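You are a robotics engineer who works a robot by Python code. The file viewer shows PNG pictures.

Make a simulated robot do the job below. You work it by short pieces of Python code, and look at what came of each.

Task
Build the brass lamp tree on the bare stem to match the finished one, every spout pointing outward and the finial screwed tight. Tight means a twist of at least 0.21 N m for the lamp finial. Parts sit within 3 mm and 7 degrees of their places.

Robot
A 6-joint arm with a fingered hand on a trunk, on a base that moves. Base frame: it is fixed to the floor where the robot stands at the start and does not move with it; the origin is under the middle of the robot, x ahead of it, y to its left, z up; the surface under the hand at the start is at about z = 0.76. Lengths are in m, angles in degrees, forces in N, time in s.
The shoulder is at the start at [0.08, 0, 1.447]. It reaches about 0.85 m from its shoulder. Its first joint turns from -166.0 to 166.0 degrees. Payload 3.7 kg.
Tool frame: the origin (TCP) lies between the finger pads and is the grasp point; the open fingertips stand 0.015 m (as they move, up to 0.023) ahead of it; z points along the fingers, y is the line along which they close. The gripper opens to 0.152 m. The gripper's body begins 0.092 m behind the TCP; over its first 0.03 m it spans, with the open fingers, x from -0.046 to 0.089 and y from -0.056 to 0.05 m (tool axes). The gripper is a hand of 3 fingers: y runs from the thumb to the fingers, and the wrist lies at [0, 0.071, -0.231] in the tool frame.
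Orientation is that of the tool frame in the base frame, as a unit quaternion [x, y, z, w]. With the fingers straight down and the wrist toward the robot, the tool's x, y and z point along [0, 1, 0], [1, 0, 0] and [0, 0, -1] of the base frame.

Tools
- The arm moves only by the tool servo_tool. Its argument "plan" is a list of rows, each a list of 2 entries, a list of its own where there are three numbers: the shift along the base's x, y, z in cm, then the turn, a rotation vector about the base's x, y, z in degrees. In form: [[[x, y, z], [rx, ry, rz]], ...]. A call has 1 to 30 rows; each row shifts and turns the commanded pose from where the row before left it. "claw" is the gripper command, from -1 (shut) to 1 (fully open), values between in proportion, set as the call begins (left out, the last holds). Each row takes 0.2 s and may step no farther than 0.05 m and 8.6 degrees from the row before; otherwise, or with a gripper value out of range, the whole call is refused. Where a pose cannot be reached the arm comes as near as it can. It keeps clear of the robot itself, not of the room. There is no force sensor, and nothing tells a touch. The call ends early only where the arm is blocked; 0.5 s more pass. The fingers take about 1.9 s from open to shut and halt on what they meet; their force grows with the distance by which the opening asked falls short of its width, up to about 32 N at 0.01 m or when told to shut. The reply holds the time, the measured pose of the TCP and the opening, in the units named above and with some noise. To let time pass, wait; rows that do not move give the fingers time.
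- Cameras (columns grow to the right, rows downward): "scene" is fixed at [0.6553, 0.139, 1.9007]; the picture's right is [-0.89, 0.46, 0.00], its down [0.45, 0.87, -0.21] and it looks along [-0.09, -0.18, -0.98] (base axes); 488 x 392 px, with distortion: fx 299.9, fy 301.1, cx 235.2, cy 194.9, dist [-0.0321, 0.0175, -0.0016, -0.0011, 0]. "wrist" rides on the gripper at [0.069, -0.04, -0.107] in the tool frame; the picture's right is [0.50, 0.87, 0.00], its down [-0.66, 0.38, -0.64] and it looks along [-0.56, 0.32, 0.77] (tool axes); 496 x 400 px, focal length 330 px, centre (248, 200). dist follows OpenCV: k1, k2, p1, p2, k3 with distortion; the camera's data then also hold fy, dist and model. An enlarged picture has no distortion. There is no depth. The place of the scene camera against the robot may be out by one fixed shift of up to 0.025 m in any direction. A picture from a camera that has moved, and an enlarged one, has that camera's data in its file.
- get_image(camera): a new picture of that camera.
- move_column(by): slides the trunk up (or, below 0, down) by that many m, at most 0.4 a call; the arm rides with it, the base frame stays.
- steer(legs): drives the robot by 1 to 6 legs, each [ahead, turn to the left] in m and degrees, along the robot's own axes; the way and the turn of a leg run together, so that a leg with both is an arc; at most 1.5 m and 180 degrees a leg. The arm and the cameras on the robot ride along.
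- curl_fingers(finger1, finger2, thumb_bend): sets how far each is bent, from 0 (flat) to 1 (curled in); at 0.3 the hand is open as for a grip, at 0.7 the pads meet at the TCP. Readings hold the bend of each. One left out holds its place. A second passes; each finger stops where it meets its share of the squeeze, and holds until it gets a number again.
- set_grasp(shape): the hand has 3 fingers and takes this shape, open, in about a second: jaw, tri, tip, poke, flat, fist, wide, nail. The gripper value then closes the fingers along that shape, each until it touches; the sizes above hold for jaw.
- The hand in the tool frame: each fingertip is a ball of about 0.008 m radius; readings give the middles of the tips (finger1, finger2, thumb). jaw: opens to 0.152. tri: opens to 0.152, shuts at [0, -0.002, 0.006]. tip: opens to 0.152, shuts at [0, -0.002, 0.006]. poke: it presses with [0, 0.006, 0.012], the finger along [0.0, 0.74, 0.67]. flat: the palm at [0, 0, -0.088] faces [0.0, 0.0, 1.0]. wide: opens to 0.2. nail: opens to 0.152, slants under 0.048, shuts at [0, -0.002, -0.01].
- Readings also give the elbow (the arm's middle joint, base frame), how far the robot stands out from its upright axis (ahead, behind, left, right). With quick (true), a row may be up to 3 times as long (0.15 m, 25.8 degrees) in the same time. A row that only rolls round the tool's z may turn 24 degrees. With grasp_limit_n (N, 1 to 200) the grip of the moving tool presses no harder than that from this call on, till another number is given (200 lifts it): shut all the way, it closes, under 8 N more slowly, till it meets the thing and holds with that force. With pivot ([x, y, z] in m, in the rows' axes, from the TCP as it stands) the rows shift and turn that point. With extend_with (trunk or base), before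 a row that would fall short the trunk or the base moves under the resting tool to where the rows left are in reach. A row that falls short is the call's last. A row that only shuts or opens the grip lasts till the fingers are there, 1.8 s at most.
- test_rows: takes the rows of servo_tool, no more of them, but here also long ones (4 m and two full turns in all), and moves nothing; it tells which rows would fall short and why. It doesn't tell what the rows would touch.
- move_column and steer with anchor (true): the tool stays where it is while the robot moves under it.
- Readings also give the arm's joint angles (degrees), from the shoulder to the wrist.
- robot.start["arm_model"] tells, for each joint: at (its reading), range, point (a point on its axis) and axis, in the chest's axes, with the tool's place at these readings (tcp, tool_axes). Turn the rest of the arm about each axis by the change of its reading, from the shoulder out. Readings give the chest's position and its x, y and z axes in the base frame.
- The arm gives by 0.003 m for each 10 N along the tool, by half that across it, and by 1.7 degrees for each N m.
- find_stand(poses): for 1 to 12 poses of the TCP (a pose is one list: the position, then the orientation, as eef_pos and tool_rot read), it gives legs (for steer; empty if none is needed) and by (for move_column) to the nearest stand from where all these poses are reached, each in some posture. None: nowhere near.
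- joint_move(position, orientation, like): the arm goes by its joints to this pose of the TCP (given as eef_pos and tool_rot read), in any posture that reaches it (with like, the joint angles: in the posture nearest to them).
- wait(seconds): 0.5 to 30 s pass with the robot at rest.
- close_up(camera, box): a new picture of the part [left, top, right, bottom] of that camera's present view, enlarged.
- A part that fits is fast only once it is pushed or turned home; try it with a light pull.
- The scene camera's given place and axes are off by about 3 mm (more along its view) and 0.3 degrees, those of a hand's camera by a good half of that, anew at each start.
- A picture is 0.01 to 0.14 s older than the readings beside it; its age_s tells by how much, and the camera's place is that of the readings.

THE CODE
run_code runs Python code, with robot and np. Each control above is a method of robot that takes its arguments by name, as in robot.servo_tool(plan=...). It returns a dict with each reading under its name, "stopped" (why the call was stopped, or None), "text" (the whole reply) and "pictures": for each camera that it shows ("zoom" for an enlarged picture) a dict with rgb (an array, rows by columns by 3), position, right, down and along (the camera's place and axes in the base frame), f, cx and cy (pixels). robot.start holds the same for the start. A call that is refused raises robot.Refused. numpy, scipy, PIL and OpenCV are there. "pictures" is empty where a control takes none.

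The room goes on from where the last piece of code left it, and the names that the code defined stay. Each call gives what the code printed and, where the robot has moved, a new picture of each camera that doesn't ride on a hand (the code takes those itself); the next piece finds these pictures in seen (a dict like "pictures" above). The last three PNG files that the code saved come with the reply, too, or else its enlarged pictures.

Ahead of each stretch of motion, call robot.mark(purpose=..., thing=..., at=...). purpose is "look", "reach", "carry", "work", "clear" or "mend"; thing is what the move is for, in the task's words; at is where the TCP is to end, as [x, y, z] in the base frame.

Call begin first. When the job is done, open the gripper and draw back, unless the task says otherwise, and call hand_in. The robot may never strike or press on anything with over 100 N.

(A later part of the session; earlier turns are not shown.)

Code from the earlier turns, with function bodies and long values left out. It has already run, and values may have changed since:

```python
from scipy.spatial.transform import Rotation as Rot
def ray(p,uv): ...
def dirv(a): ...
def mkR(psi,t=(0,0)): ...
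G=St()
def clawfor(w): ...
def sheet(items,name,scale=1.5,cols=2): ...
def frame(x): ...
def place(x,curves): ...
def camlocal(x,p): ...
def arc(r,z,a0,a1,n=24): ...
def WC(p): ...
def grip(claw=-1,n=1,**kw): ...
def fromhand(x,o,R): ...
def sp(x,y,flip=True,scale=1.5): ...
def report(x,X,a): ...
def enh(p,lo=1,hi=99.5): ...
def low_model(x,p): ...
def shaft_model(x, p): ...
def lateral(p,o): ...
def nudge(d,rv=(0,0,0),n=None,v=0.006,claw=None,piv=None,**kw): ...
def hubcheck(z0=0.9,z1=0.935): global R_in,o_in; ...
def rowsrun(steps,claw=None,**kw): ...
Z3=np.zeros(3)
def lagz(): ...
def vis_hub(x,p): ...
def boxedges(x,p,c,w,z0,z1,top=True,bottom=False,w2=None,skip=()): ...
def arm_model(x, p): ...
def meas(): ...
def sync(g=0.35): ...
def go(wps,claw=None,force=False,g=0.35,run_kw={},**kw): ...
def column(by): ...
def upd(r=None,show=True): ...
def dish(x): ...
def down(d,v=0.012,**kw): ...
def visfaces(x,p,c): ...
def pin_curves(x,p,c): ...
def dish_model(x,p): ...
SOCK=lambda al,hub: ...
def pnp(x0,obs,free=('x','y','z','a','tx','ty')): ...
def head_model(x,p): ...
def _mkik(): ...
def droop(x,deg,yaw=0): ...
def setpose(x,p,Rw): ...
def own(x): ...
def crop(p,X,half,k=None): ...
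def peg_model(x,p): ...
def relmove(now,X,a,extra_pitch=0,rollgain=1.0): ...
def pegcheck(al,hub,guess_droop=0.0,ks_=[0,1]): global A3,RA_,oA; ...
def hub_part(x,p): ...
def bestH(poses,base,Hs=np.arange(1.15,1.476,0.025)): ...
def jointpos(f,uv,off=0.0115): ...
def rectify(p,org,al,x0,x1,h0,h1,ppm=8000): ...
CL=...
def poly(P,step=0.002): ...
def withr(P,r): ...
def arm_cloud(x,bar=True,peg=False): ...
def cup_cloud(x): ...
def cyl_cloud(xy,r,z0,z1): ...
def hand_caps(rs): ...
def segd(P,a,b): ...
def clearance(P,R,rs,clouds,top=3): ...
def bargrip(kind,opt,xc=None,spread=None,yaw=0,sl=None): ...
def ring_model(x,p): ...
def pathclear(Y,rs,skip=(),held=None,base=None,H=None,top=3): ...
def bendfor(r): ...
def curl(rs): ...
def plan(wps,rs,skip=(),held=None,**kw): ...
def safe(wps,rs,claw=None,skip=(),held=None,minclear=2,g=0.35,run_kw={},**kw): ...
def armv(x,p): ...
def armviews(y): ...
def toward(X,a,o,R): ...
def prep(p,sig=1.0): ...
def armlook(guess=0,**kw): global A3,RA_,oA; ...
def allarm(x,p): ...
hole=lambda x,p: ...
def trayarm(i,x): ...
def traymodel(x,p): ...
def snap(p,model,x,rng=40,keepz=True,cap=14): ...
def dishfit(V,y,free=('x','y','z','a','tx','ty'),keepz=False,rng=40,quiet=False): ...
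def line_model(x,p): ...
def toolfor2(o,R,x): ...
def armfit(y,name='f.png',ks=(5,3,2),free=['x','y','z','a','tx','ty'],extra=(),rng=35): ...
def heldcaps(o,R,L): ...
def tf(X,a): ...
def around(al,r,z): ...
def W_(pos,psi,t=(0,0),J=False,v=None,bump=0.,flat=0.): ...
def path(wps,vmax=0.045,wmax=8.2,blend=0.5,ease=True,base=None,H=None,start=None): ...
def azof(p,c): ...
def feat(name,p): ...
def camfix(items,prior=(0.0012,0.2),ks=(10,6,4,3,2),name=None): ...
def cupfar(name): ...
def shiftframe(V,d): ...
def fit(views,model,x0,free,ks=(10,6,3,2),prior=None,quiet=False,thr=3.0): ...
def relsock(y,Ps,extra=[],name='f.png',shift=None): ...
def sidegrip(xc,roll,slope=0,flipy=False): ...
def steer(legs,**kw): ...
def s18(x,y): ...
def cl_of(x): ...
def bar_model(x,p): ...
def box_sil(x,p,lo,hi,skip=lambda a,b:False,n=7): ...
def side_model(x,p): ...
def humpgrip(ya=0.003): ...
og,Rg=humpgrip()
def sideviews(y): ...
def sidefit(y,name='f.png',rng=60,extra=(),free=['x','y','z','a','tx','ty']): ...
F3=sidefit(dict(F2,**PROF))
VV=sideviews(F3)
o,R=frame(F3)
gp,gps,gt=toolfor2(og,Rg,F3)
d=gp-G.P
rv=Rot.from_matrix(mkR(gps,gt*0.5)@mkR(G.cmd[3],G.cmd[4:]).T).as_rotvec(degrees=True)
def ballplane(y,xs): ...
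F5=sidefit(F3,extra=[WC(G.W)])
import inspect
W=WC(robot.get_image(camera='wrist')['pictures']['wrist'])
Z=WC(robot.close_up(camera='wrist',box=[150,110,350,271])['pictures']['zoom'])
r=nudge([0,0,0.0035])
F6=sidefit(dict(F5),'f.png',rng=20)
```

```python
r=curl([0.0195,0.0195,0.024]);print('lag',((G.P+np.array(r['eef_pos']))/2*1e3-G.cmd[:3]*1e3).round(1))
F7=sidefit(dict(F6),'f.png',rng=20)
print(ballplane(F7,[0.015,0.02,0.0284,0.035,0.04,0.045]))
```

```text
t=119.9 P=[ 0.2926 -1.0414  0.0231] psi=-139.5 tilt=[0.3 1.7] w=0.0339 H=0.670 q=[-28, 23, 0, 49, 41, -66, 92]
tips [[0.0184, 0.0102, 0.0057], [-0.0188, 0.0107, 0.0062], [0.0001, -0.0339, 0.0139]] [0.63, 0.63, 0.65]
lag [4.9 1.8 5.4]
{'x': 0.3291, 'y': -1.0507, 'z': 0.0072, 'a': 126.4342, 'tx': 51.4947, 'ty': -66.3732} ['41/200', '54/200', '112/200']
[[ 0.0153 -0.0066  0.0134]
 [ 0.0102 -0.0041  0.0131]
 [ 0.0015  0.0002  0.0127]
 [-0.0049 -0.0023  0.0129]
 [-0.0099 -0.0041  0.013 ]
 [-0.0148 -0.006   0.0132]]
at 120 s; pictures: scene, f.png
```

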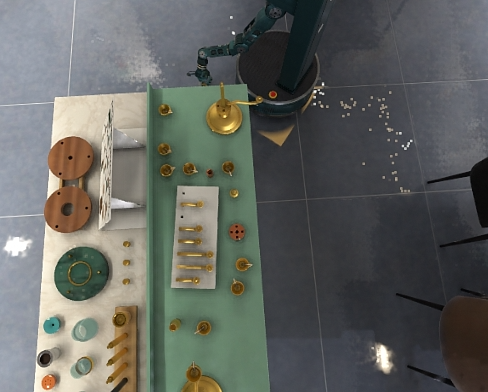

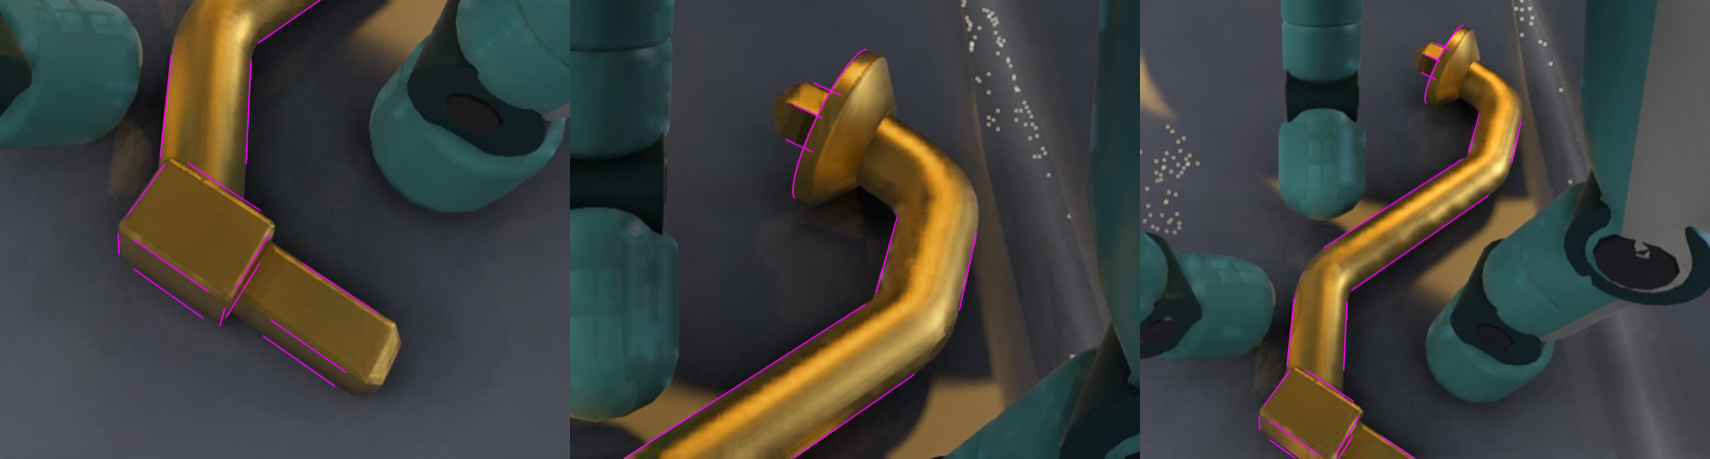

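```python
r=nudge([0,0,0.009],n=1);print(r['fingertips'],r['bend'])
sheet([WC(G.W)],'a.png',scale=1.5,cols=1)
```

```text
t=120.6 P=[ 0.2875 -1.0442  0.0277] psi=-139.7 tilt=[-0.3  2.7] w=0.0306 H=0.669 q=[-28, 22, 0, 52, 40, -68, 95]
  cmd [   0.2886   -1.043     0.0262 -139.851    -0.3742    2.545 ] lag mm [-0.7 -1.3  1.3]
[[0.0184, 0.0102, 0.0057], [-0.0188, 0.0107, 0.0062], [-0.0005, -0.0316, 0.0067]] [0.63, 0.63, 0.58]
at 121 s; pictures: scene, a.png
```

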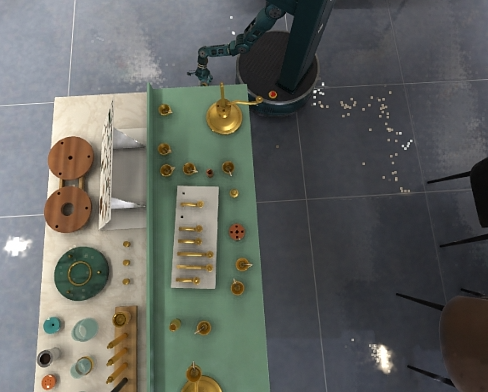

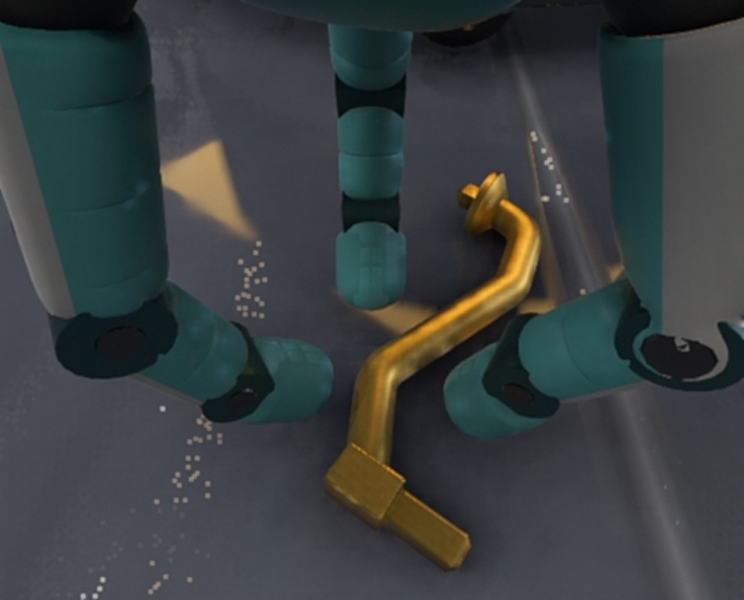

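```python
F8=sidefit(dict(F7),'f.png',rng=30)
print(ballplane(F8,[0.015,0.02,0.0284,0.035,0.04,0.045]))
def contacts(o,R,kind='L',z=0.0062):
    c=cl_of(F8) if kind=='L' else CL['S'];c=poly(c,0.0003);P=o+np.c_[c[:,0],0*c[:,0],c[:,1]]@R.T;out=[]
    for a in (30,150,270):
        for r in np.arange(0.05,0.0,-0.0001):
            b=np.r_[r*dirv(a),z];d=np.linalg.norm(P-b,axis=1)
            if d.min()<0.0139: out.append((round(r,4),round(c[d.argmin(),0],4),((b-P[d.argmin()])/0.0139).round(2)));break
    return out
for ya in (0.0,0.0015,0.003,0.005): print(ya,contacts(*humpgrip(ya)))
print(toolfor2(*humpgrip(0.003),F8), G.P,G.psi,G.t,G.cmd)
```

```text
{'x': 0.3262, 'y': -1.0543, 'z': 0.0084, 'a': 124.2288, 'tx': 48.7954, 'ty': -68.5472} ['38/200', '58/200', '109/200']
[[ 0.017  -0.0089  0.0165]
 [ 0.0118 -0.0065  0.0164]
 [ 0.003  -0.0026  0.0161]
 [-0.0034 -0.0053  0.0162]
 [-0.0083 -0.0073  0.0164]
 [-0.0131 -0.0094  0.0165]]
0.0 [(np.float64(0.0172), np.float64(0.0194), array([0.39, 0.92, 0.01])), (np.float64(0.0172), np.float64(0.0382), array([-0.39,  0.92,  0.01])), (np.float64(0.0151), np.float64(0.023), array([-0.41, -0.91,  0.01]))]
0.0015 [(np.float64(0.0189), np.float64(0.0181), array([0.4 , 0.91, 0.01])), (np.float64(0.0189), np.float64(0.0396), array([-0.4 ,  0.91,  0.01])), (np.float64(0.0136), np.float64(0.023), array([-0.41, -0.91,  0.01]))]
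0.003 [(np.float64(0.0206), np.float64(0.0168), array([0.4 , 0.91, 0.01])), (np.float64(0.0206), np.float64(0.0411), array([-0.41,  0.91,  0.01])), (np.float64(0.0121), np.float64(0.023), array([-0.41, -0.91,  0.01]))]
0.005 [(np.float64(0.0229), np.float64(0.0149), array([0.41, 0.91, 0.01])), (np.float64(0.0229), np.float64(0.0433), array([-0.39,  0.92,  0.01])), (np.float64(0.0101), np.float64(0.023), array([-0.41, -0.91,  0.01]))]
(array([ 0.2934, -1.0426,  0.0171]), np.float64(-139.01704469076384), array([-2.4045,  5.4791])) [ 0.2875 -1.0442  0.0277] -139.7228312068873 [-0.261   2.6843] [   0.2886   -1.043     0.0262 -139.851    -0.3742    2.545 ]
at 121 s; pictures: f.png
```

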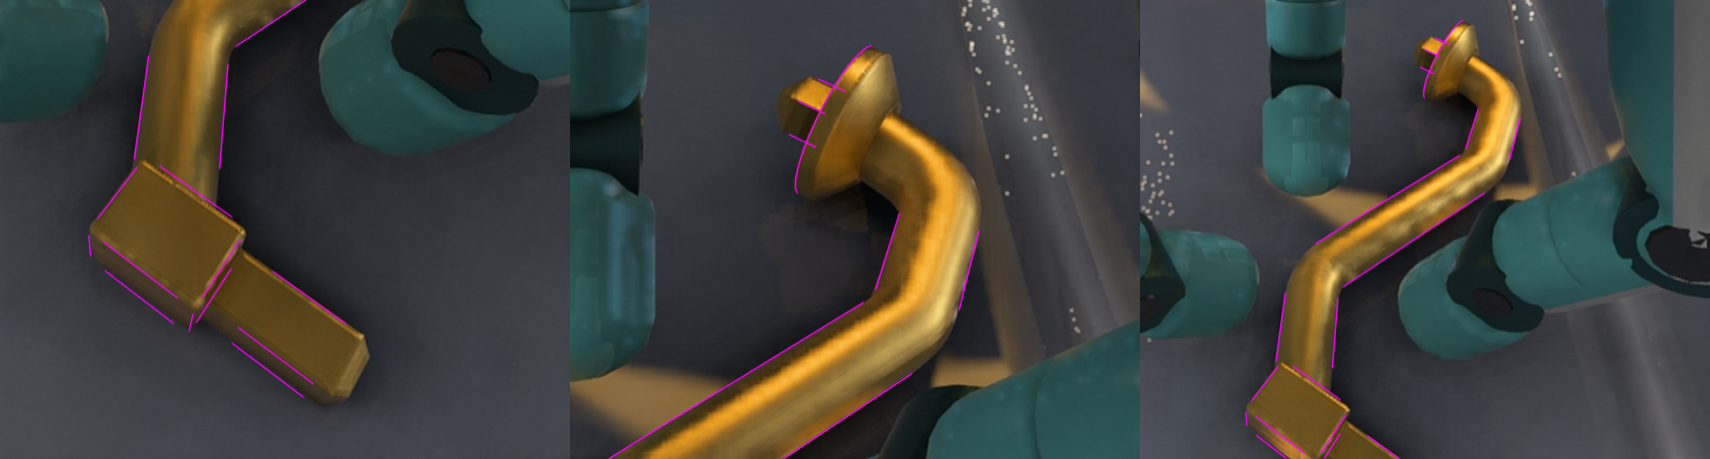

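```python
r=curl([0.021,0.021,0.0185])
d=G.R@[0.003,-0.0041,0];d[2]=-0.0098
r=down(d,v=0.005);print(r['fingertips'],r['bend'])
F9=sidefit(dict(F8),'f.png',rng=30)
print(ballplane(F9,[0.015,0.02,0.0284,0.035,0.04,0.045]))
```

```text
t=121.5 P=[ 0.2877 -1.044   0.0277] psi=-139.7 tilt=[-0.3  2.7] w=0.0204 H=0.669 q=[-28, 22, 0, 52, 40, -68, 95]
tips [[0.0184, 0.0102, 0.0057], [-0.0188, 0.0107, 0.0062], [0.0, -0.0199, 0.0058]] [0.63, 0.63, 0.64]
t=122.5 P=[ 0.2941 -1.0433  0.017 ] psi=-139.9 tilt=[-0.3  2.8] w=0.0204 H=0.669 q=[-28, 24, 0, 46, 41, -65, 92]
  cmd [   0.2936   -1.0427    0.0164 -139.851    -0.3742    2.545 ] lag mm [ 0.6 -0.6  0.8]
[[0.0184, 0.0102, 0.0057], [-0.0188, 0.0107, 0.0062], [0.0, -0.0199, 0.0058]] [0.63, 0.63, 0.64]
{'x': 0.3269, 'y': -1.0549, 'z': 0.0082, 'a': 124.5348, 'tx': 48.8801, 'ty': -68.7261} ['40/200', '49/200', '96/200']
[[ 0.0139 -0.0031  0.0064]
 [ 0.0087 -0.0007  0.0063]
 [-0.0001  0.0033  0.0061]
 [-0.0065  0.0006  0.0063]
 [-0.0113 -0.0014  0.0064]
 [-0.0162 -0.0035  0.0065]]
at 123 s; pictures: scene, f.png
```

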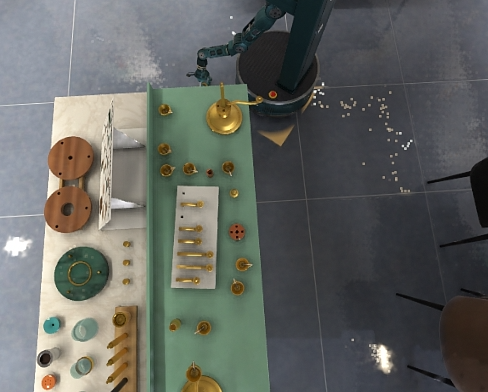

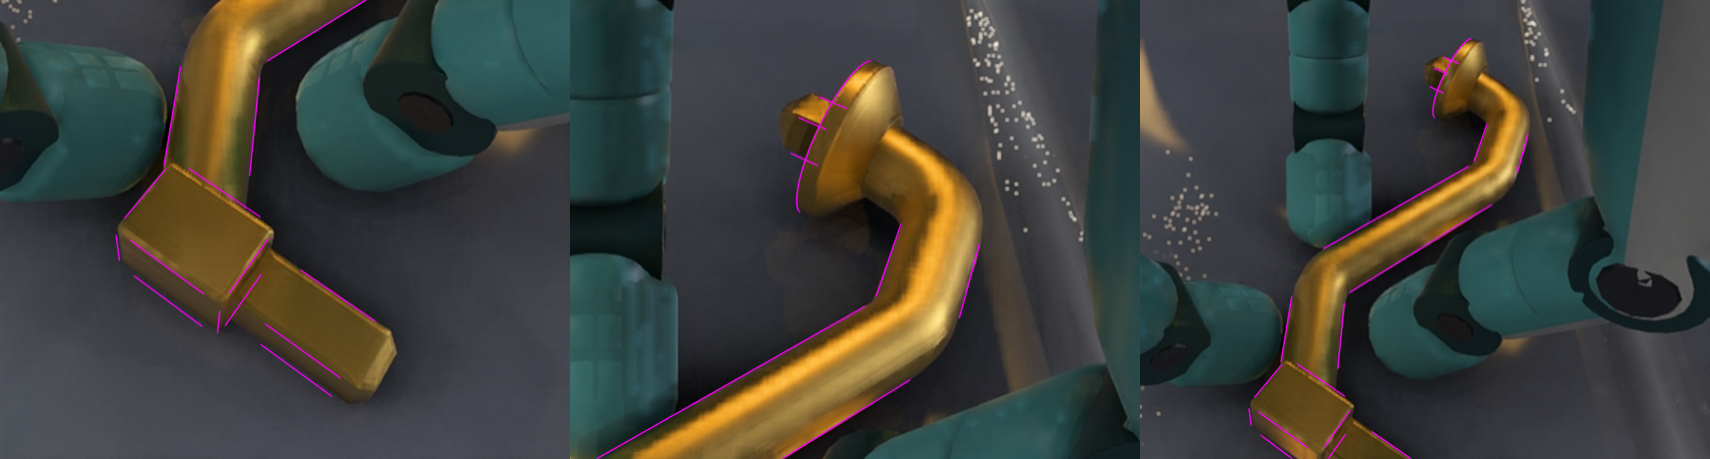

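```python
r=curl([0.0175,0.0175,0.0065]);print('lag',((G.P+np.array(r['eef_pos']))/2*1e3-G.cmd[:3]*1e3).round(1))
F10=sidefit(dict(F9),'f.png',rng=20)
print(ballplane(F10,[0.015,0.02,0.0284,0.035,0.04,0.045]))
```

```text
t=123.8 P=[ 0.2938 -1.0432  0.0159] psi=-139.7 tilt=[-0.3  2.7] w=0.0101 H=0.669 q=[-28, 24, 0, 46, 41, -65, 92]
tips [[0.0179, 0.0102, 0.0066], [-0.0172, 0.0098, 0.0063], [0.0003, -0.009, 0.0062]] [0.64, 0.64, 0.7]
lag [ 0.4 -0.6  0.1]
{'x': 0.3253, 'y': -1.0562, 'z': 0.002, 'a': 119.0884, 'tx': 49.1722, 'ty': -73.9534} ['34/200', '28/200', '54/200']
[[ 0.0138 -0.0018  0.0119]
 [ 0.0085  0.0004  0.0117]
 [-0.0004  0.0041  0.0113]
 [-0.0067  0.0013  0.0109]
 [-0.0114 -0.0009  0.0106]
 [-0.0162 -0.0031  0.0103]]
at 124 s; pictures: scene, f.png
```

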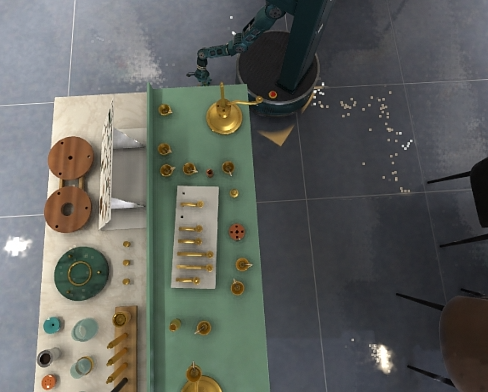

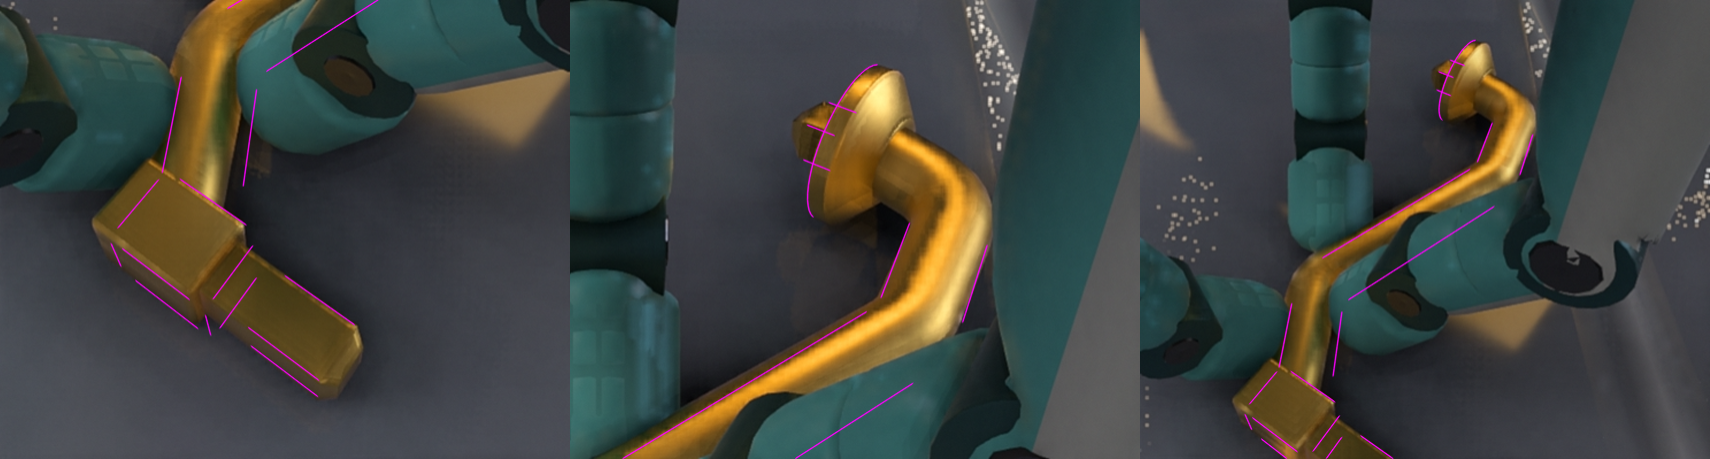

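```python
def side_model2(x,p):
    cs=side_model(x,p);return cs[:-6]+cs[-2:]
def refit(y,model,VV,free=['x','y','z','a','tx','ty']):
    # snap the two ends separately, then fit
    o,R=frame(y);L=y['L']
    hm=lambda x,p:[c for c in model(x,p) if np.linalg.norm(c.mean(0)-frame(x)[0])<0.03]
    dm=lambda x,p:[c for c in model(x,p) if np.linalg.norm(c.mean(0)-frame(x)[0])>0.05]
    a=snap(VV[0],hm,y,keepz=True,rng=40);b=snap(VV[1],dm,y,keepz=True,rng=40)
    da=frame(a)[0]-o;db=frame(b)[0]-o;D=R@[L,0,0.03];rv=np.cross(D,db-da)/D.dot(D)
    R2=Rot.from_rotvec(rv).as_matrix()@R
    y=fromhand(y,G.R.T@(o+da-G.P),G.R.T@R2)
    return fit(VV,model,y,free,ks=(8,5,3,2),thr=1.5)
VV=sideviews(F9)
F10=refit(dict(F9),side_model2,VV)
sheet([(V,side_model(F10,V)) for V in VV],'f.png',scale=1.15,cols=3)
print(ballplane(F10,[0.015,0.02,0.0284,0.035,0.04,0.045]))
```

```text
{'x': 0.3251, 'y': -1.0579, 'z': 0.0059, 'a': 119.5464, 'tx': 48.4254, 'ty': -75.5397} ['32/136', '27/136', '60/136']
[[ 0.0147 -0.0006  0.0087]
 [ 0.0093  0.0015  0.0086]
 [ 0.0004  0.005   0.0085]
 [-0.0059  0.0021  0.0082]
 [-0.0106 -0.0002  0.008 ]
 [-0.0154 -0.0025  0.0078]]
at 124 s; pictures: f.png
```

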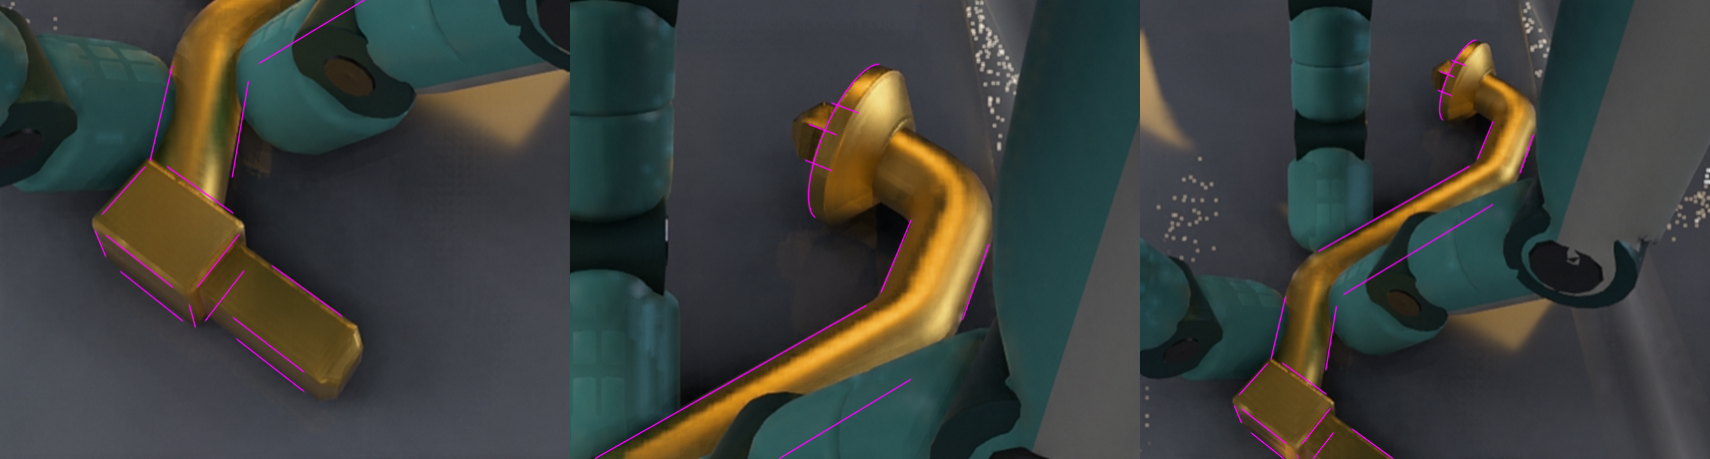

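```python
Wa=WC(G.W)
r=rowsrun([([0,0,0.006],Z3),([0,0,0.012],Z3),([0,0,0.012],Z3)]);print(r['fingertips'],r['bend'])
Wb=WC(G.W)
a=Wa['rgb'].astype(float);b=Wb['rgb'].astype(float)
def brass(im): 
    im=im.astype(float);return np.clip((im[...,0]-im[...,2]-15)/30,0,1)
cmp=np.stack([brass(a),brass(b),brass(b)],-1)*255
sheet([Wb,dict(Wb,rgb=cmp.astype(np.uint8))],'a.png',scale=1.7)
```

```text
t=124.7 P=[ 0.2939 -1.0419  0.0475] psi=-139.7 tilt=[-0.3  2.8] w=0.0063 H=0.669 q=[-28, 21, 0, 58, 38, -72, 99]
  cmd [   0.2936   -1.0427    0.0464 -139.851    -0.3742    2.545 ] lag mm [0.9 0.5 0.7]
[[0.014, 0.0079, 0.0062], [-0.0152, 0.0078, 0.0054], [-0.0001, -0.0082, 0.0059]] [0.66, 0.66, 0.7]
at 125 s; pictures: scene, a.png
```

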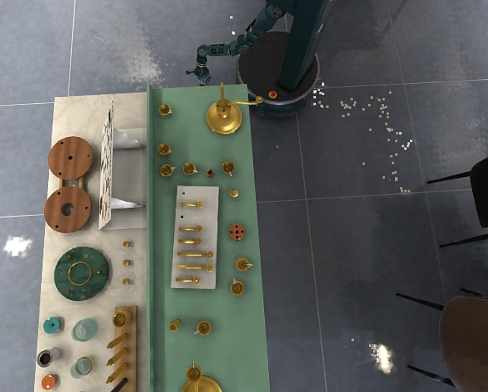

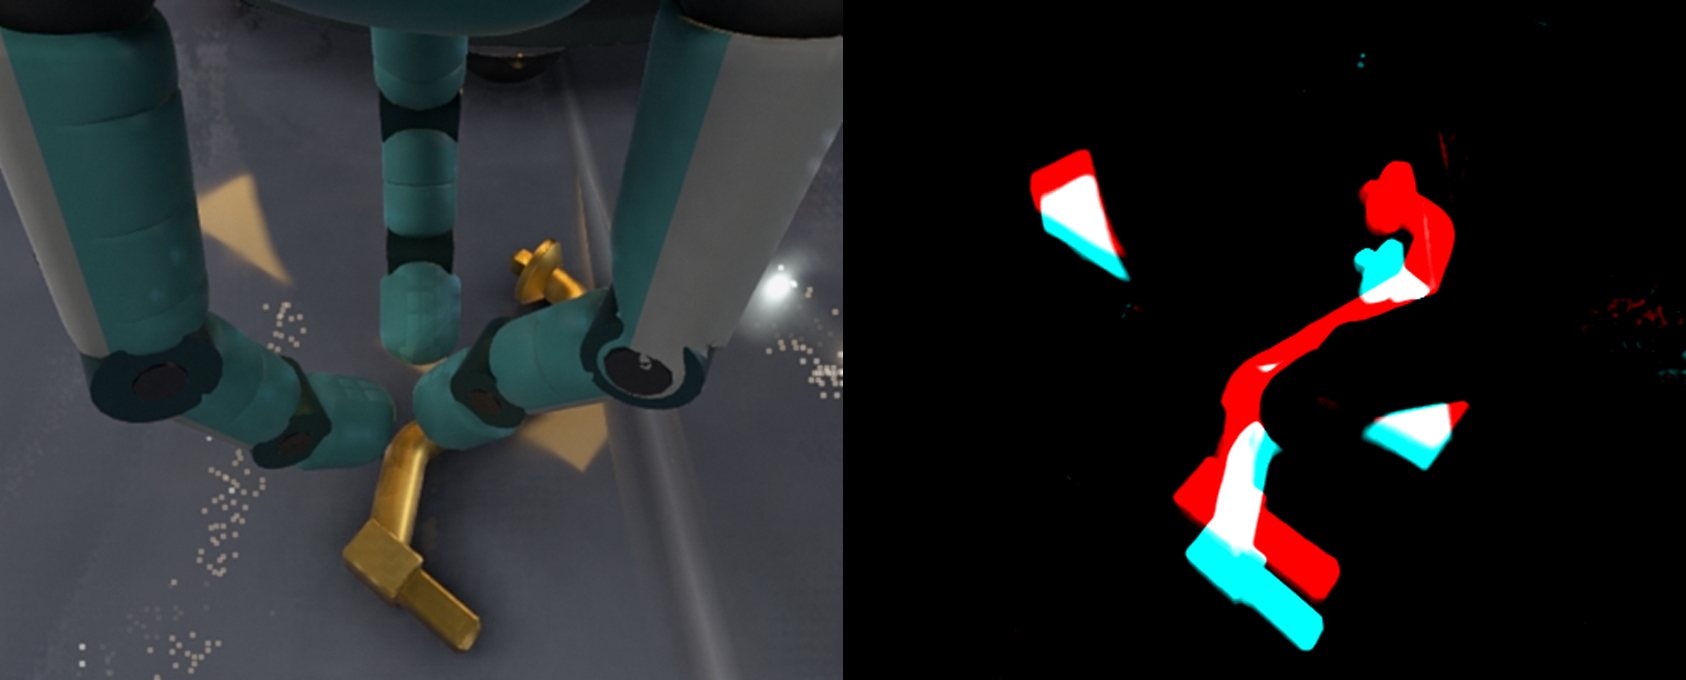

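```python
r=rowsrun([([0,0,-0.008],Z3),([0,0,-0.007],Z3)],claw=clawfor(0.034));print(r['fingertips'],r['bend'],r['shape'])
VV=sideviews(F10)
F11=refit(dict(F9),side_model,VV)
sheet([(V,side_model(F11,V)) for V in VV],'f.png',scale=1.15,cols=3)
print(ballplane(F11,[0.015,0.02,0.0284,0.035,0.04,0.045]))
print(toolfor2(*humpgrip(0.002),F11), G.P,G.psi,G.t,G.cmd)
```

```text
t=125.5 P=[ 0.293  -1.0425  0.0301] psi=-139.8 tilt=[-0.3  2.9] w=0.0347 H=0.669 q=[-28, 22, 0, 52, 39, -68, 96]
  cmd [   0.2936   -1.0427    0.0314 -139.851    -0.3742    2.545 ] lag mm [ 0.1  0.1 -1.3]
[[0.0207, 0.0111, 0.0052], [-0.0229, 0.0136, 0.0066], [-0.0004, -0.0245, 0.0056]] [0.61, 0.61, 0.61] jaw
{'x': 0.3252, 'y': -1.0584, 'z': 0.0072, 'a': 120.242, 'tx': 43.9571, 'ty': -71.9219} ['43/200', '45/200', '95/200']
[[ 0.0162 -0.0016  0.0205]
 [ 0.0109  0.0004  0.0204]
 [ 0.0018  0.0037  0.0201]
 [-0.0044  0.0006  0.0202]
 [-0.009  -0.0018  0.0203]
 [-0.0137 -0.0041  0.0204]]
(array([ 0.2925, -1.045 ,  0.0159]), np.float64(-143.02696884737043), array([-1.9593,  5.4923])) [ 0.293  -1.0425  0.0301] -139.82370290226564 [-0.3073  2.8575] [   0.2936   -1.0427    0.0314 -139.851    -0.3742    2.545 ]
at 126 s; pictures: scene, f.png
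```

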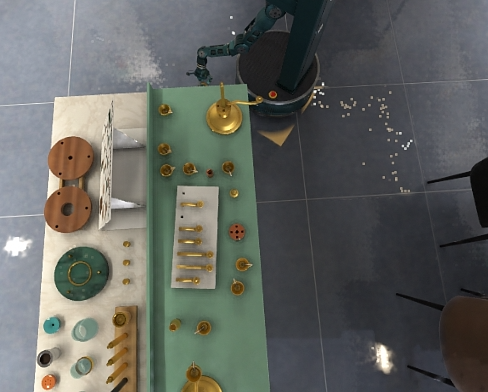

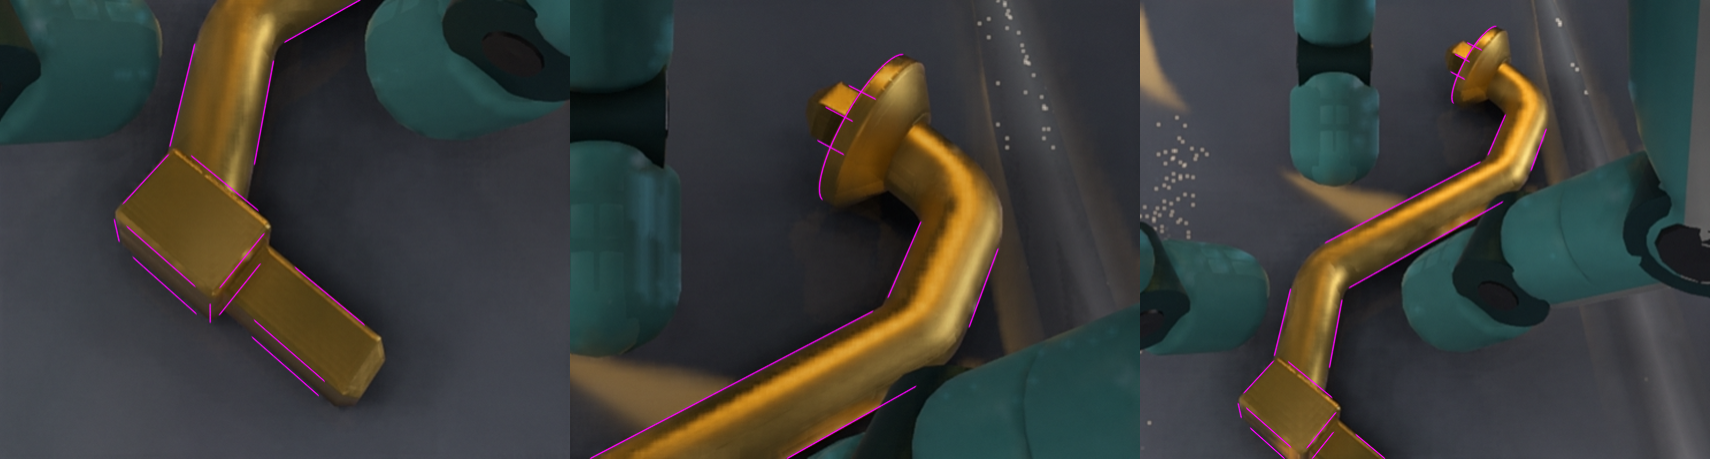

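```python
r=down([-0.0005,-0.0022,0.0158-G.cmd[2]],v=0.008,rv=[0,0,-3.2]);print(r['fingertips'])
Wa=WC(G.W)
r=grip(-1);print('lag',((G.P+np.array(r['eef_pos']))/2*1e3-G.cmd[:3]*1e3).round(1))
Wb=WC(G.W)
VV=sideviews(F11)
sheet([Wa,Wb,VV[0],VV[2]],'a.png',scale=1.6)
```

```text
t=126.4 P=[ 0.2941 -1.0438  0.0168] psi=-143.2 tilt=[0.1 2.8] w=0.0349 H=0.669 q=[-28, 24, 0, 47, 40, -63, 95]
  cmd [   0.2931   -1.0449    0.0158 -143.051    -0.2316    2.5619] lag mm [1.1 0.9 0.9]
[[0.0214, 0.0122, 0.0061], [-0.0229, 0.0136, 0.0066], [-0.0004, -0.0245, 0.0056]]
t=128.3 P=[ 0.2931 -1.0446  0.0167] psi=-143.2 tilt=[-0.2  2.7] w=0.0143 H=0.669 q=[-28, 23, 0, 48, 40, -63, 95]
tips [[0.0056, 0.004, 0.0031], [-0.0075, 0.0055, 0.001], [-0.0003, -0.0158, 0.0058]] bend [0.71, 0.71, 0.66]
lag [-0.1 -0.2  1.1]
at 128 s; pictures: scene, a.png
```

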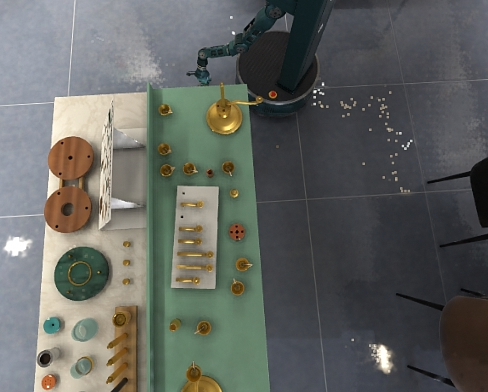

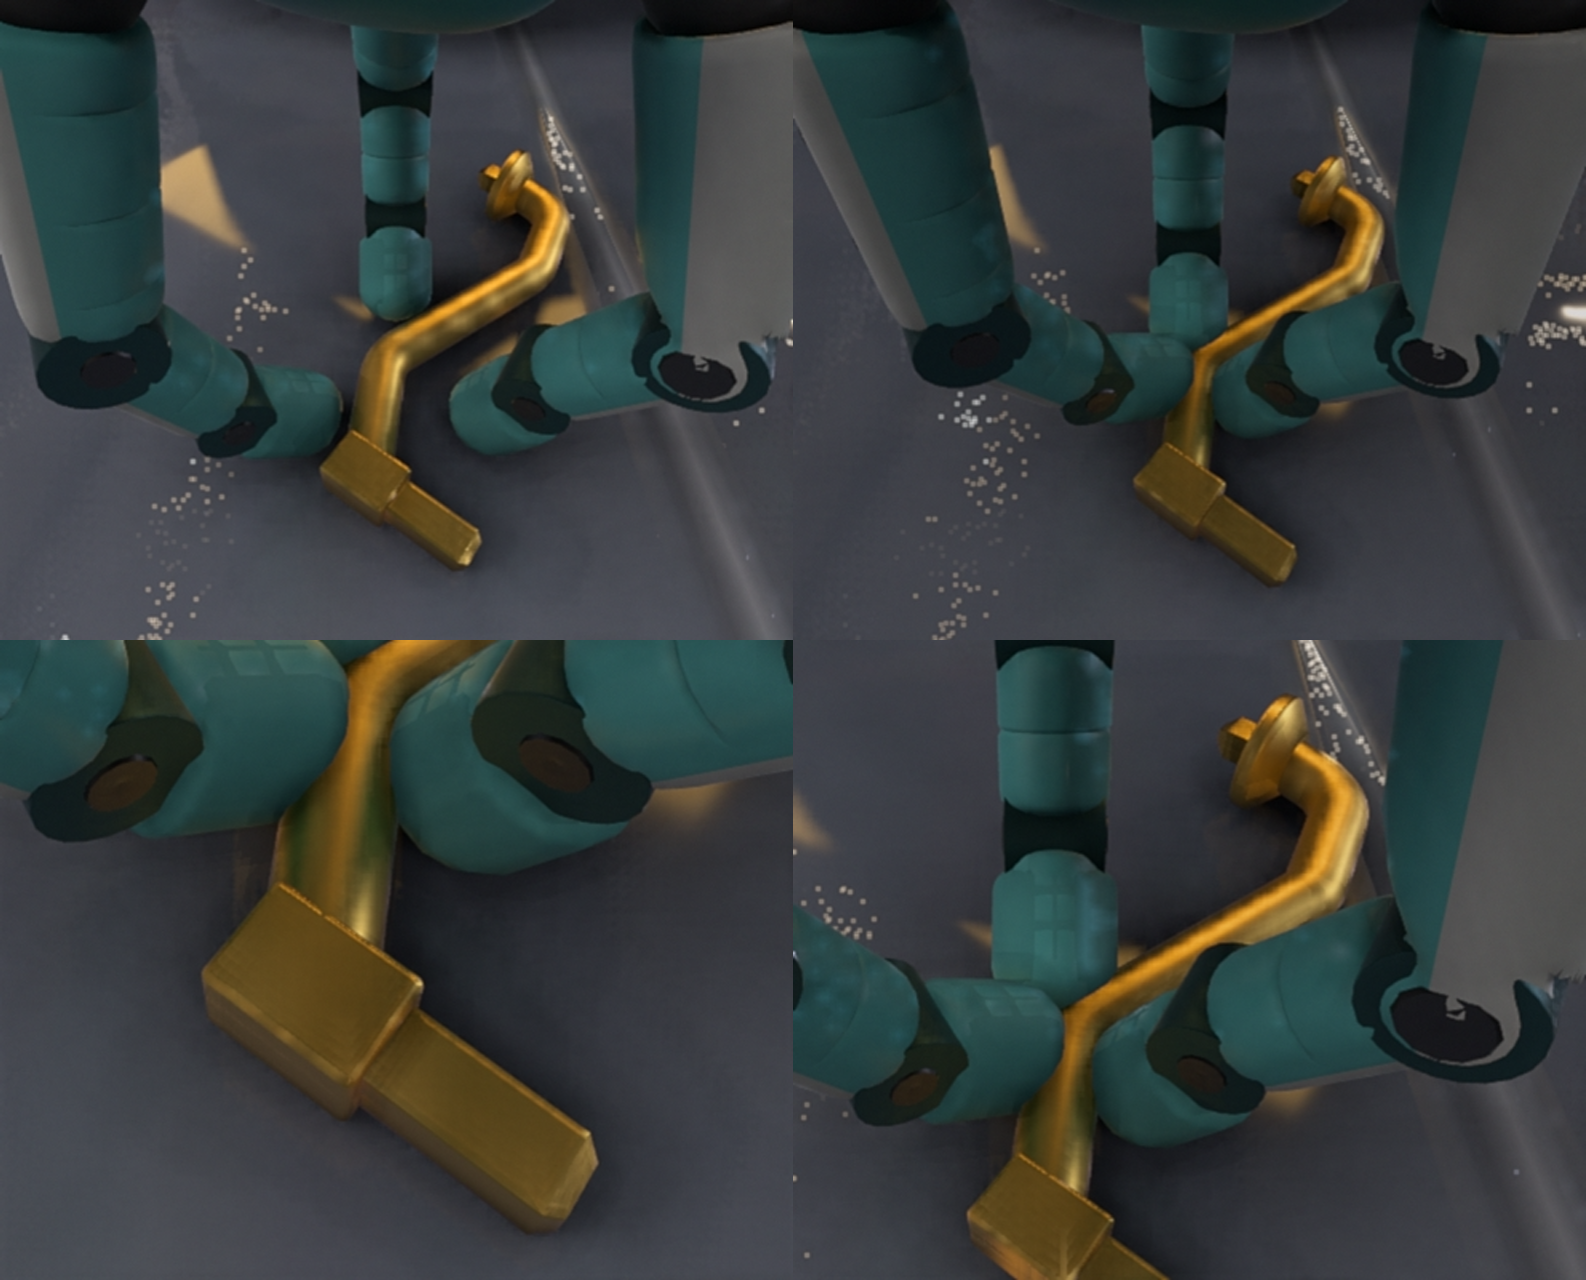

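```python
def flatgrip(xc=0.057,yb=-0.006,zb=0.006):
    sl=np.arctan2(0.0237-0.0061,0.0825-0.0284);hc=0.0237-(xc-0.0284)*np.tan(sl)
    xt=np.array([-np.cos(sl),0,np.sin(sl)]);zt=np.array([0,1.,0]);Rt=np.stack([xt,np.cross(zt,xt),zt],1)
    tcp=np.array([xc,0,hc])-Rt@[0,yb,zb];return -Rt.T@tcp,Rt.T
p,ps,t=toolfor2(*flatgrip(),F11);print(p,ps,t)
p=p+G.R@[0,-0.004,0]
r=rowsrun([([0,0,0.002],Z3),([0,0,0.012],Z3),(np.r_[(p[:2]-G.cmd[:2])/3,0.008],[0,0,(ps-G.cmd[3])/3]),(np.r_[(p[:2]-G.cmd[:2])/3,0.002],[0,0,(ps-G.cmd[3])/3]),(np.r_[(p[:2]-G.cmd[:2])/3,0.0],[0,0,(ps-G.cmd[3])/3])],claw=clawfor(0.04))
r=robot.set_grasp(shape='nail');upd(r);print(r['fingertips'],r['bend'],r['shape'])
Wa=WC(G.W)
VV=sideviews(F11)
F12=refit(dict(F11),side_model,VV)
sheet([(V,side_model(F12,V)) for V in VV]+[Wa],'f.png',scale=1.4,cols=2)
```

```text
[ 0.2781 -1.0184  0.0164] -166.64789200649133 [-1.9593  5.4923]
t=129.8 P=[ 0.2806 -1.0175  0.0416] psi=-166.7 tilt=[1.  2.3] w=0.0391 H=0.669 q=[-33, 11, 0, 72, 30, -57, 129]
  cmd [   0.2813   -1.016     0.0398 -166.6479    0.8133    2.4404] lag mm [-0.4 -1.2  1.5]
t=130.7 P=[ 0.2806 -1.0179  0.0406] psi=-166.6 tilt=[0.9 2.4] w=0.1416 H=0.669 q=[-33, 11, 0, 72, 30, -57, 129]
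[[0.0721, 0.0418, 0.0074], [-0.072, 0.0402, 0.0079], [0.0001, -0.0847, 0.0051]] [0.31, 0.31, 0.33] nail
{'x': 0.326, 'y': -1.0515, 'z': 0.01, 'a': 121.837, 'tx': 45.5031, 'ty': -72.596} ['11/193', '11/193', '28/193']
at 131 s; pictures: scene, f.png
```

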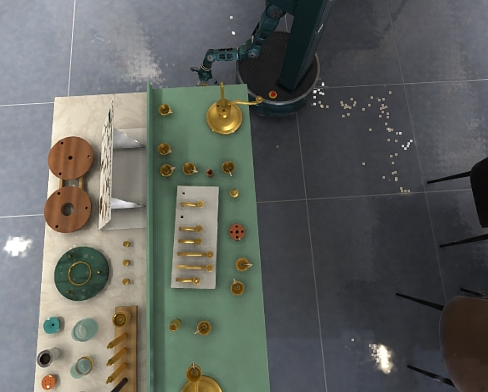

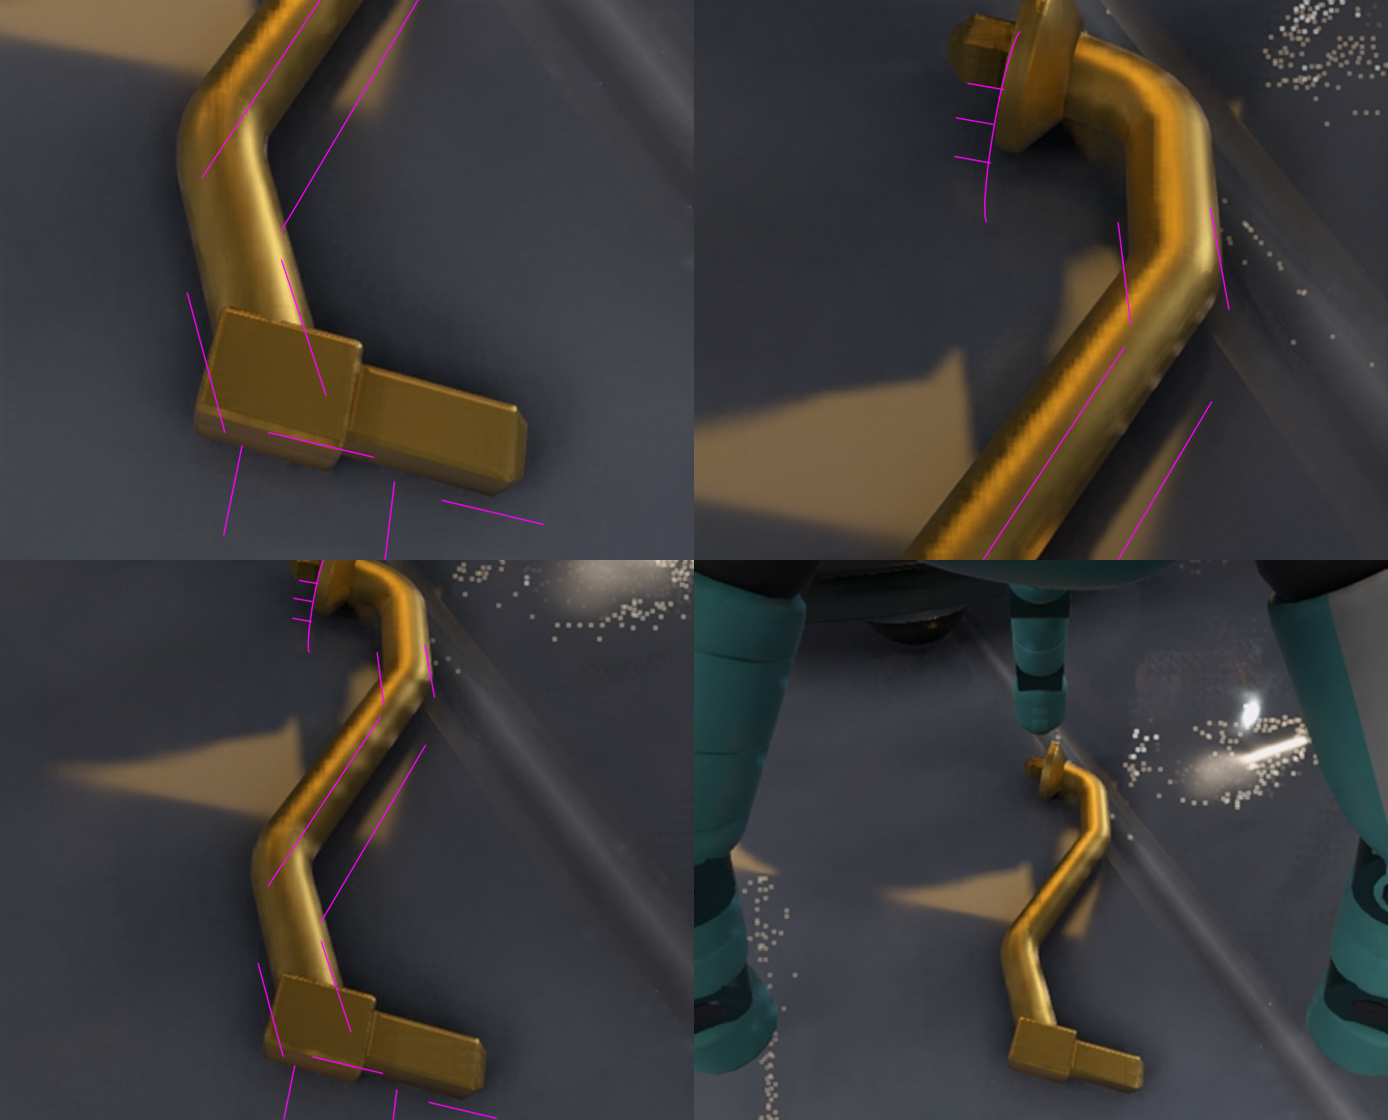

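```python
y=snap(Wa,side_model,dict(F11),keepz=True,rng=40);y=fit([Wa],side_model,y,['x','y','a'],ks=(6,4,3),thr=1.5)
VV=sideviews(y);F12=fit(VV,side_model,y,['x','y','z','a','tx','ty'],ks=(12,8,5,3,2),thr=1.5)
Fb=fit(VV,side_model,F12,['x','y','z','a','tx','ty','rb','p0','p1','p2','p3','x1','x2'],ks=(5,3,2),thr=1.5)
sheet([(V,side_model(F12,V)) for V in VV]+[(Wa,side_model(F12,Wa))],'f.png',scale=1.4,cols=2)
print(ballplane(F12,[0.035,0.045,0.057,0.07,0.08]))
```

```text
{'x': 0.3182, 'y': -1.0441, 'a': 121.3169} ['49/193']
{'x': 0.3165, 'y': -1.0445, 'z': 0.0071, 'a': 119.2732, 'tx': 44.6558, 'ty': -76.6989} ['17/193', '24/193', '50/193']
{'x': 0.3165, 'y': -1.0445, 'z': 0.0071, 'a': 119.2732, 'tx': 44.6558, 'ty': -76.6989, 'rb': 0.0059, 'p0': 0.0106, 'p1': 0.0237, 'p2': 0.0061, 'p3': 0.0123, 'x1': 0.0284, 'x2': 0.0825} ['17/193', '24/193', '50/193']
[[ 0.0077  0.0007  0.0324]
 [-0.0028  0.0005  0.0326]
 [-0.0154  0.0002  0.0328]
 [-0.0291 -0.0001  0.033 ]
 [-0.0396 -0.0003  0.0331]]
at 131 s; pictures: f.png
```

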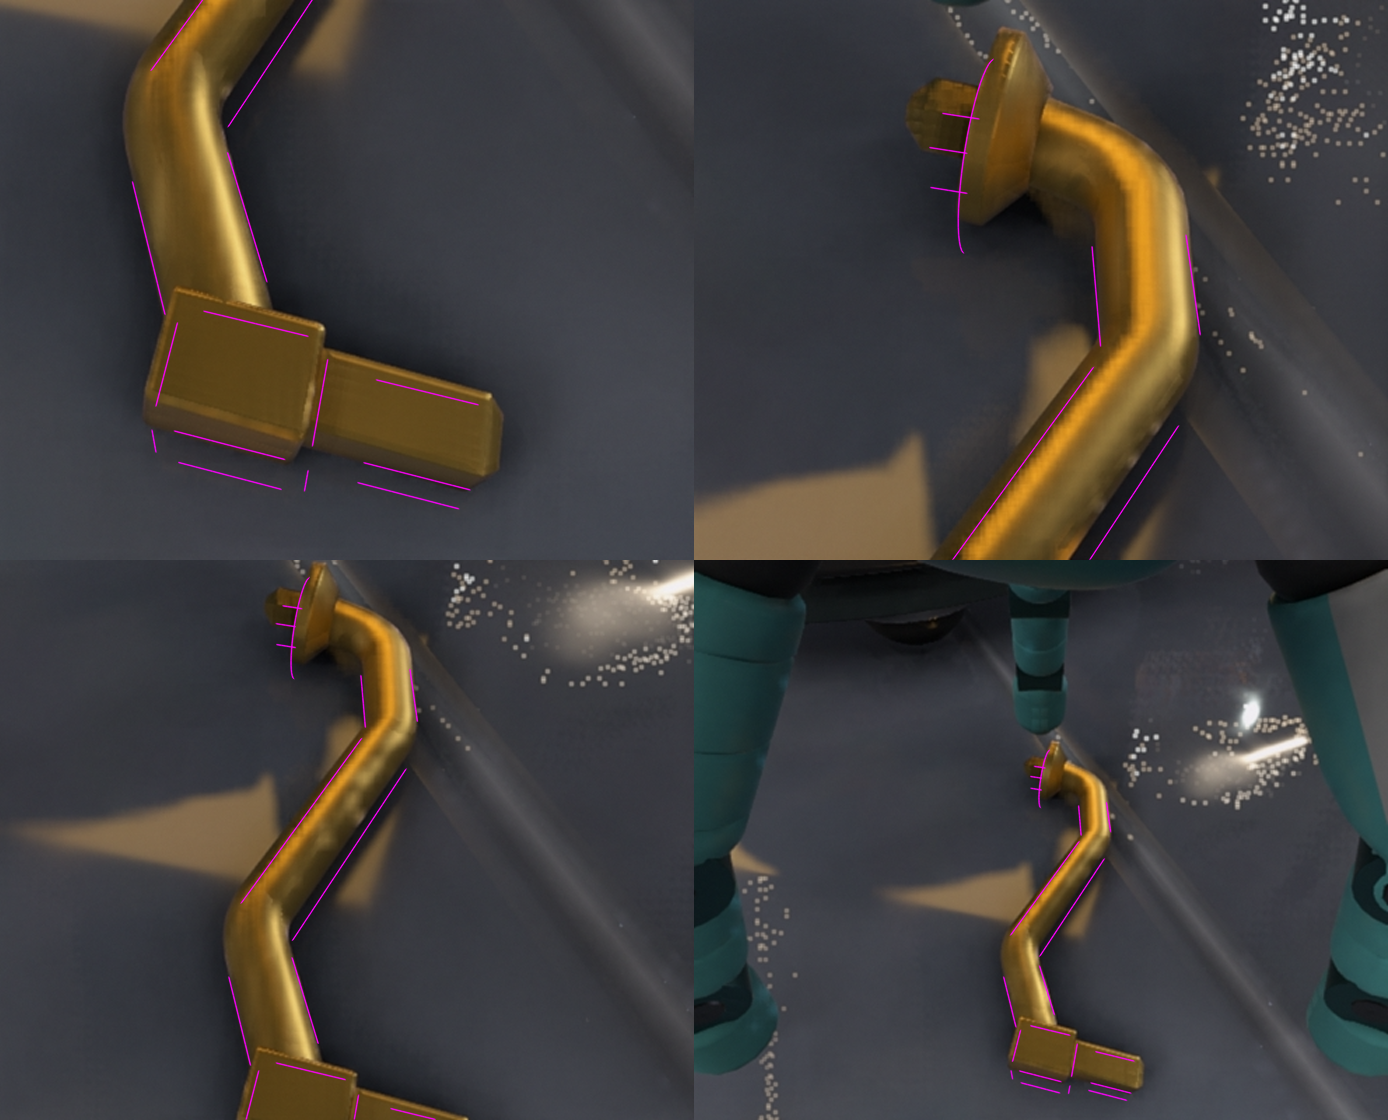

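```python
_src=inspect.getsource(box_sil).replace("cam=camlocal(x,p);","cam=camlocal(x.get('vis',x),p);");exec(_src)
_src=inspect.getsource(fit).replace("        E=[search(","        x['vis']={n:x.get(n,0) for n in ('x','y','z','a','tx','ty')}\n        E=[search(").replace("    info=[]","    x.pop('vis',None);info=[]");FITSRC=_src;exec(_src)
def side_model(x,p):
    hw=x['hw']/2;pw=x['pw']/2;cv=camlocal(x.get('vis',x),p)
    cs=box_sil(x,p,(-hw,-hw,0),(hw,hw,x['hh']),lambda A,B: A[0]>0 and B[0]>0 and not(A[1]*cv[1]>0 and B[1]*cv[1]>0))
    if x.get('peg',1): cs+=box_sil(x,p,(-pw,-pw,-x['pl']),(pw,pw,-0.003),lambda A,B: abs(A[2]-B[2])<1e-6)
    L=x['L'];cs+=box_sil(x,p,(L-0.0035,-0.0035,x['hd']),(L+0.0035,0.0035,x['hd']+0.0071),lambda A,B: abs(A[2]-B[2])<1e-6,5)
    c=camlocal(x,p)-[L,0,0];az=np.degrees(np.arctan2(c[1],c[0]));cs+=[np.array([L,0,0])+arc(x['Rd'],x['hd'],az-80,az+80,24)]
    return place(x,cs)+bar_model(x,p)
y=refit(dict(F12,tx=F11['tx'],ty=F11['ty'],a=F11['a']),side_model,VV);F12=fit(VV,side_model,y,['x','y','z','a','tx','ty'],ks=(5,3,2),thr=1.5)
Fb=fit(VV,side_model,F12,['x','y','z','a','tx','ty','rb','p0','p1','p2','p3','x1','x2','hw'],ks=(5,3,2),thr=1.5)
sheet([(V,side_model(Fb,V)) for V in VV]+[(Wa,side_model(Fb,Wa))],'f.png',scale=1.4,cols=2)
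print(ballplane(F12,[0.035,0.045,0.057,0.07,0.08]));print(ballplane(Fb,[0.035,0.045,0.057,0.07,0.08]))
```

```text
{'x': 0.3137, 'y': -1.0433, 'z': 0.0056, 'a': 117.3706, 'tx': 42.2768, 'ty': -74.5488} ['59/193', '47/193', '95/193']
{'x': 0.3137, 'y': -1.0433, 'z': 0.0056, 'a': 117.3641, 'tx': 42.3048, 'ty': -74.6014} ['59/193', '45/193', '91/193']
{'x': 0.3139, 'y': -1.0437, 'z': 0.0071, 'a': 118.4026, 'tx': 41.3664, 'ty': -72.6811, 'rb': 0.0058, 'p0': 0.0105, 'p1': 0.0232, 'p2': 0.006, 'p3': 0.0118, 'x1': 0.0282, 'x2': 0.0819, 'hw': 0.0113} ['62/193', '73/193', '105/193']
[[ 0.0055  0.0027  0.0321]
 [-0.005   0.0023  0.0322]
 [-0.0176  0.0019  0.0323]
 [-0.0313  0.0014  0.0325]
 [-0.0418  0.001   0.0326]]
[[ 0.0058  0.0022  0.0304]
 [-0.0047  0.0019  0.0308]
 [-0.0173  0.0015  0.0312]
 [-0.0309  0.0011  0.0317]
 [-0.0414  0.0008  0.0321]]
at 131 s; pictures: f.png
```

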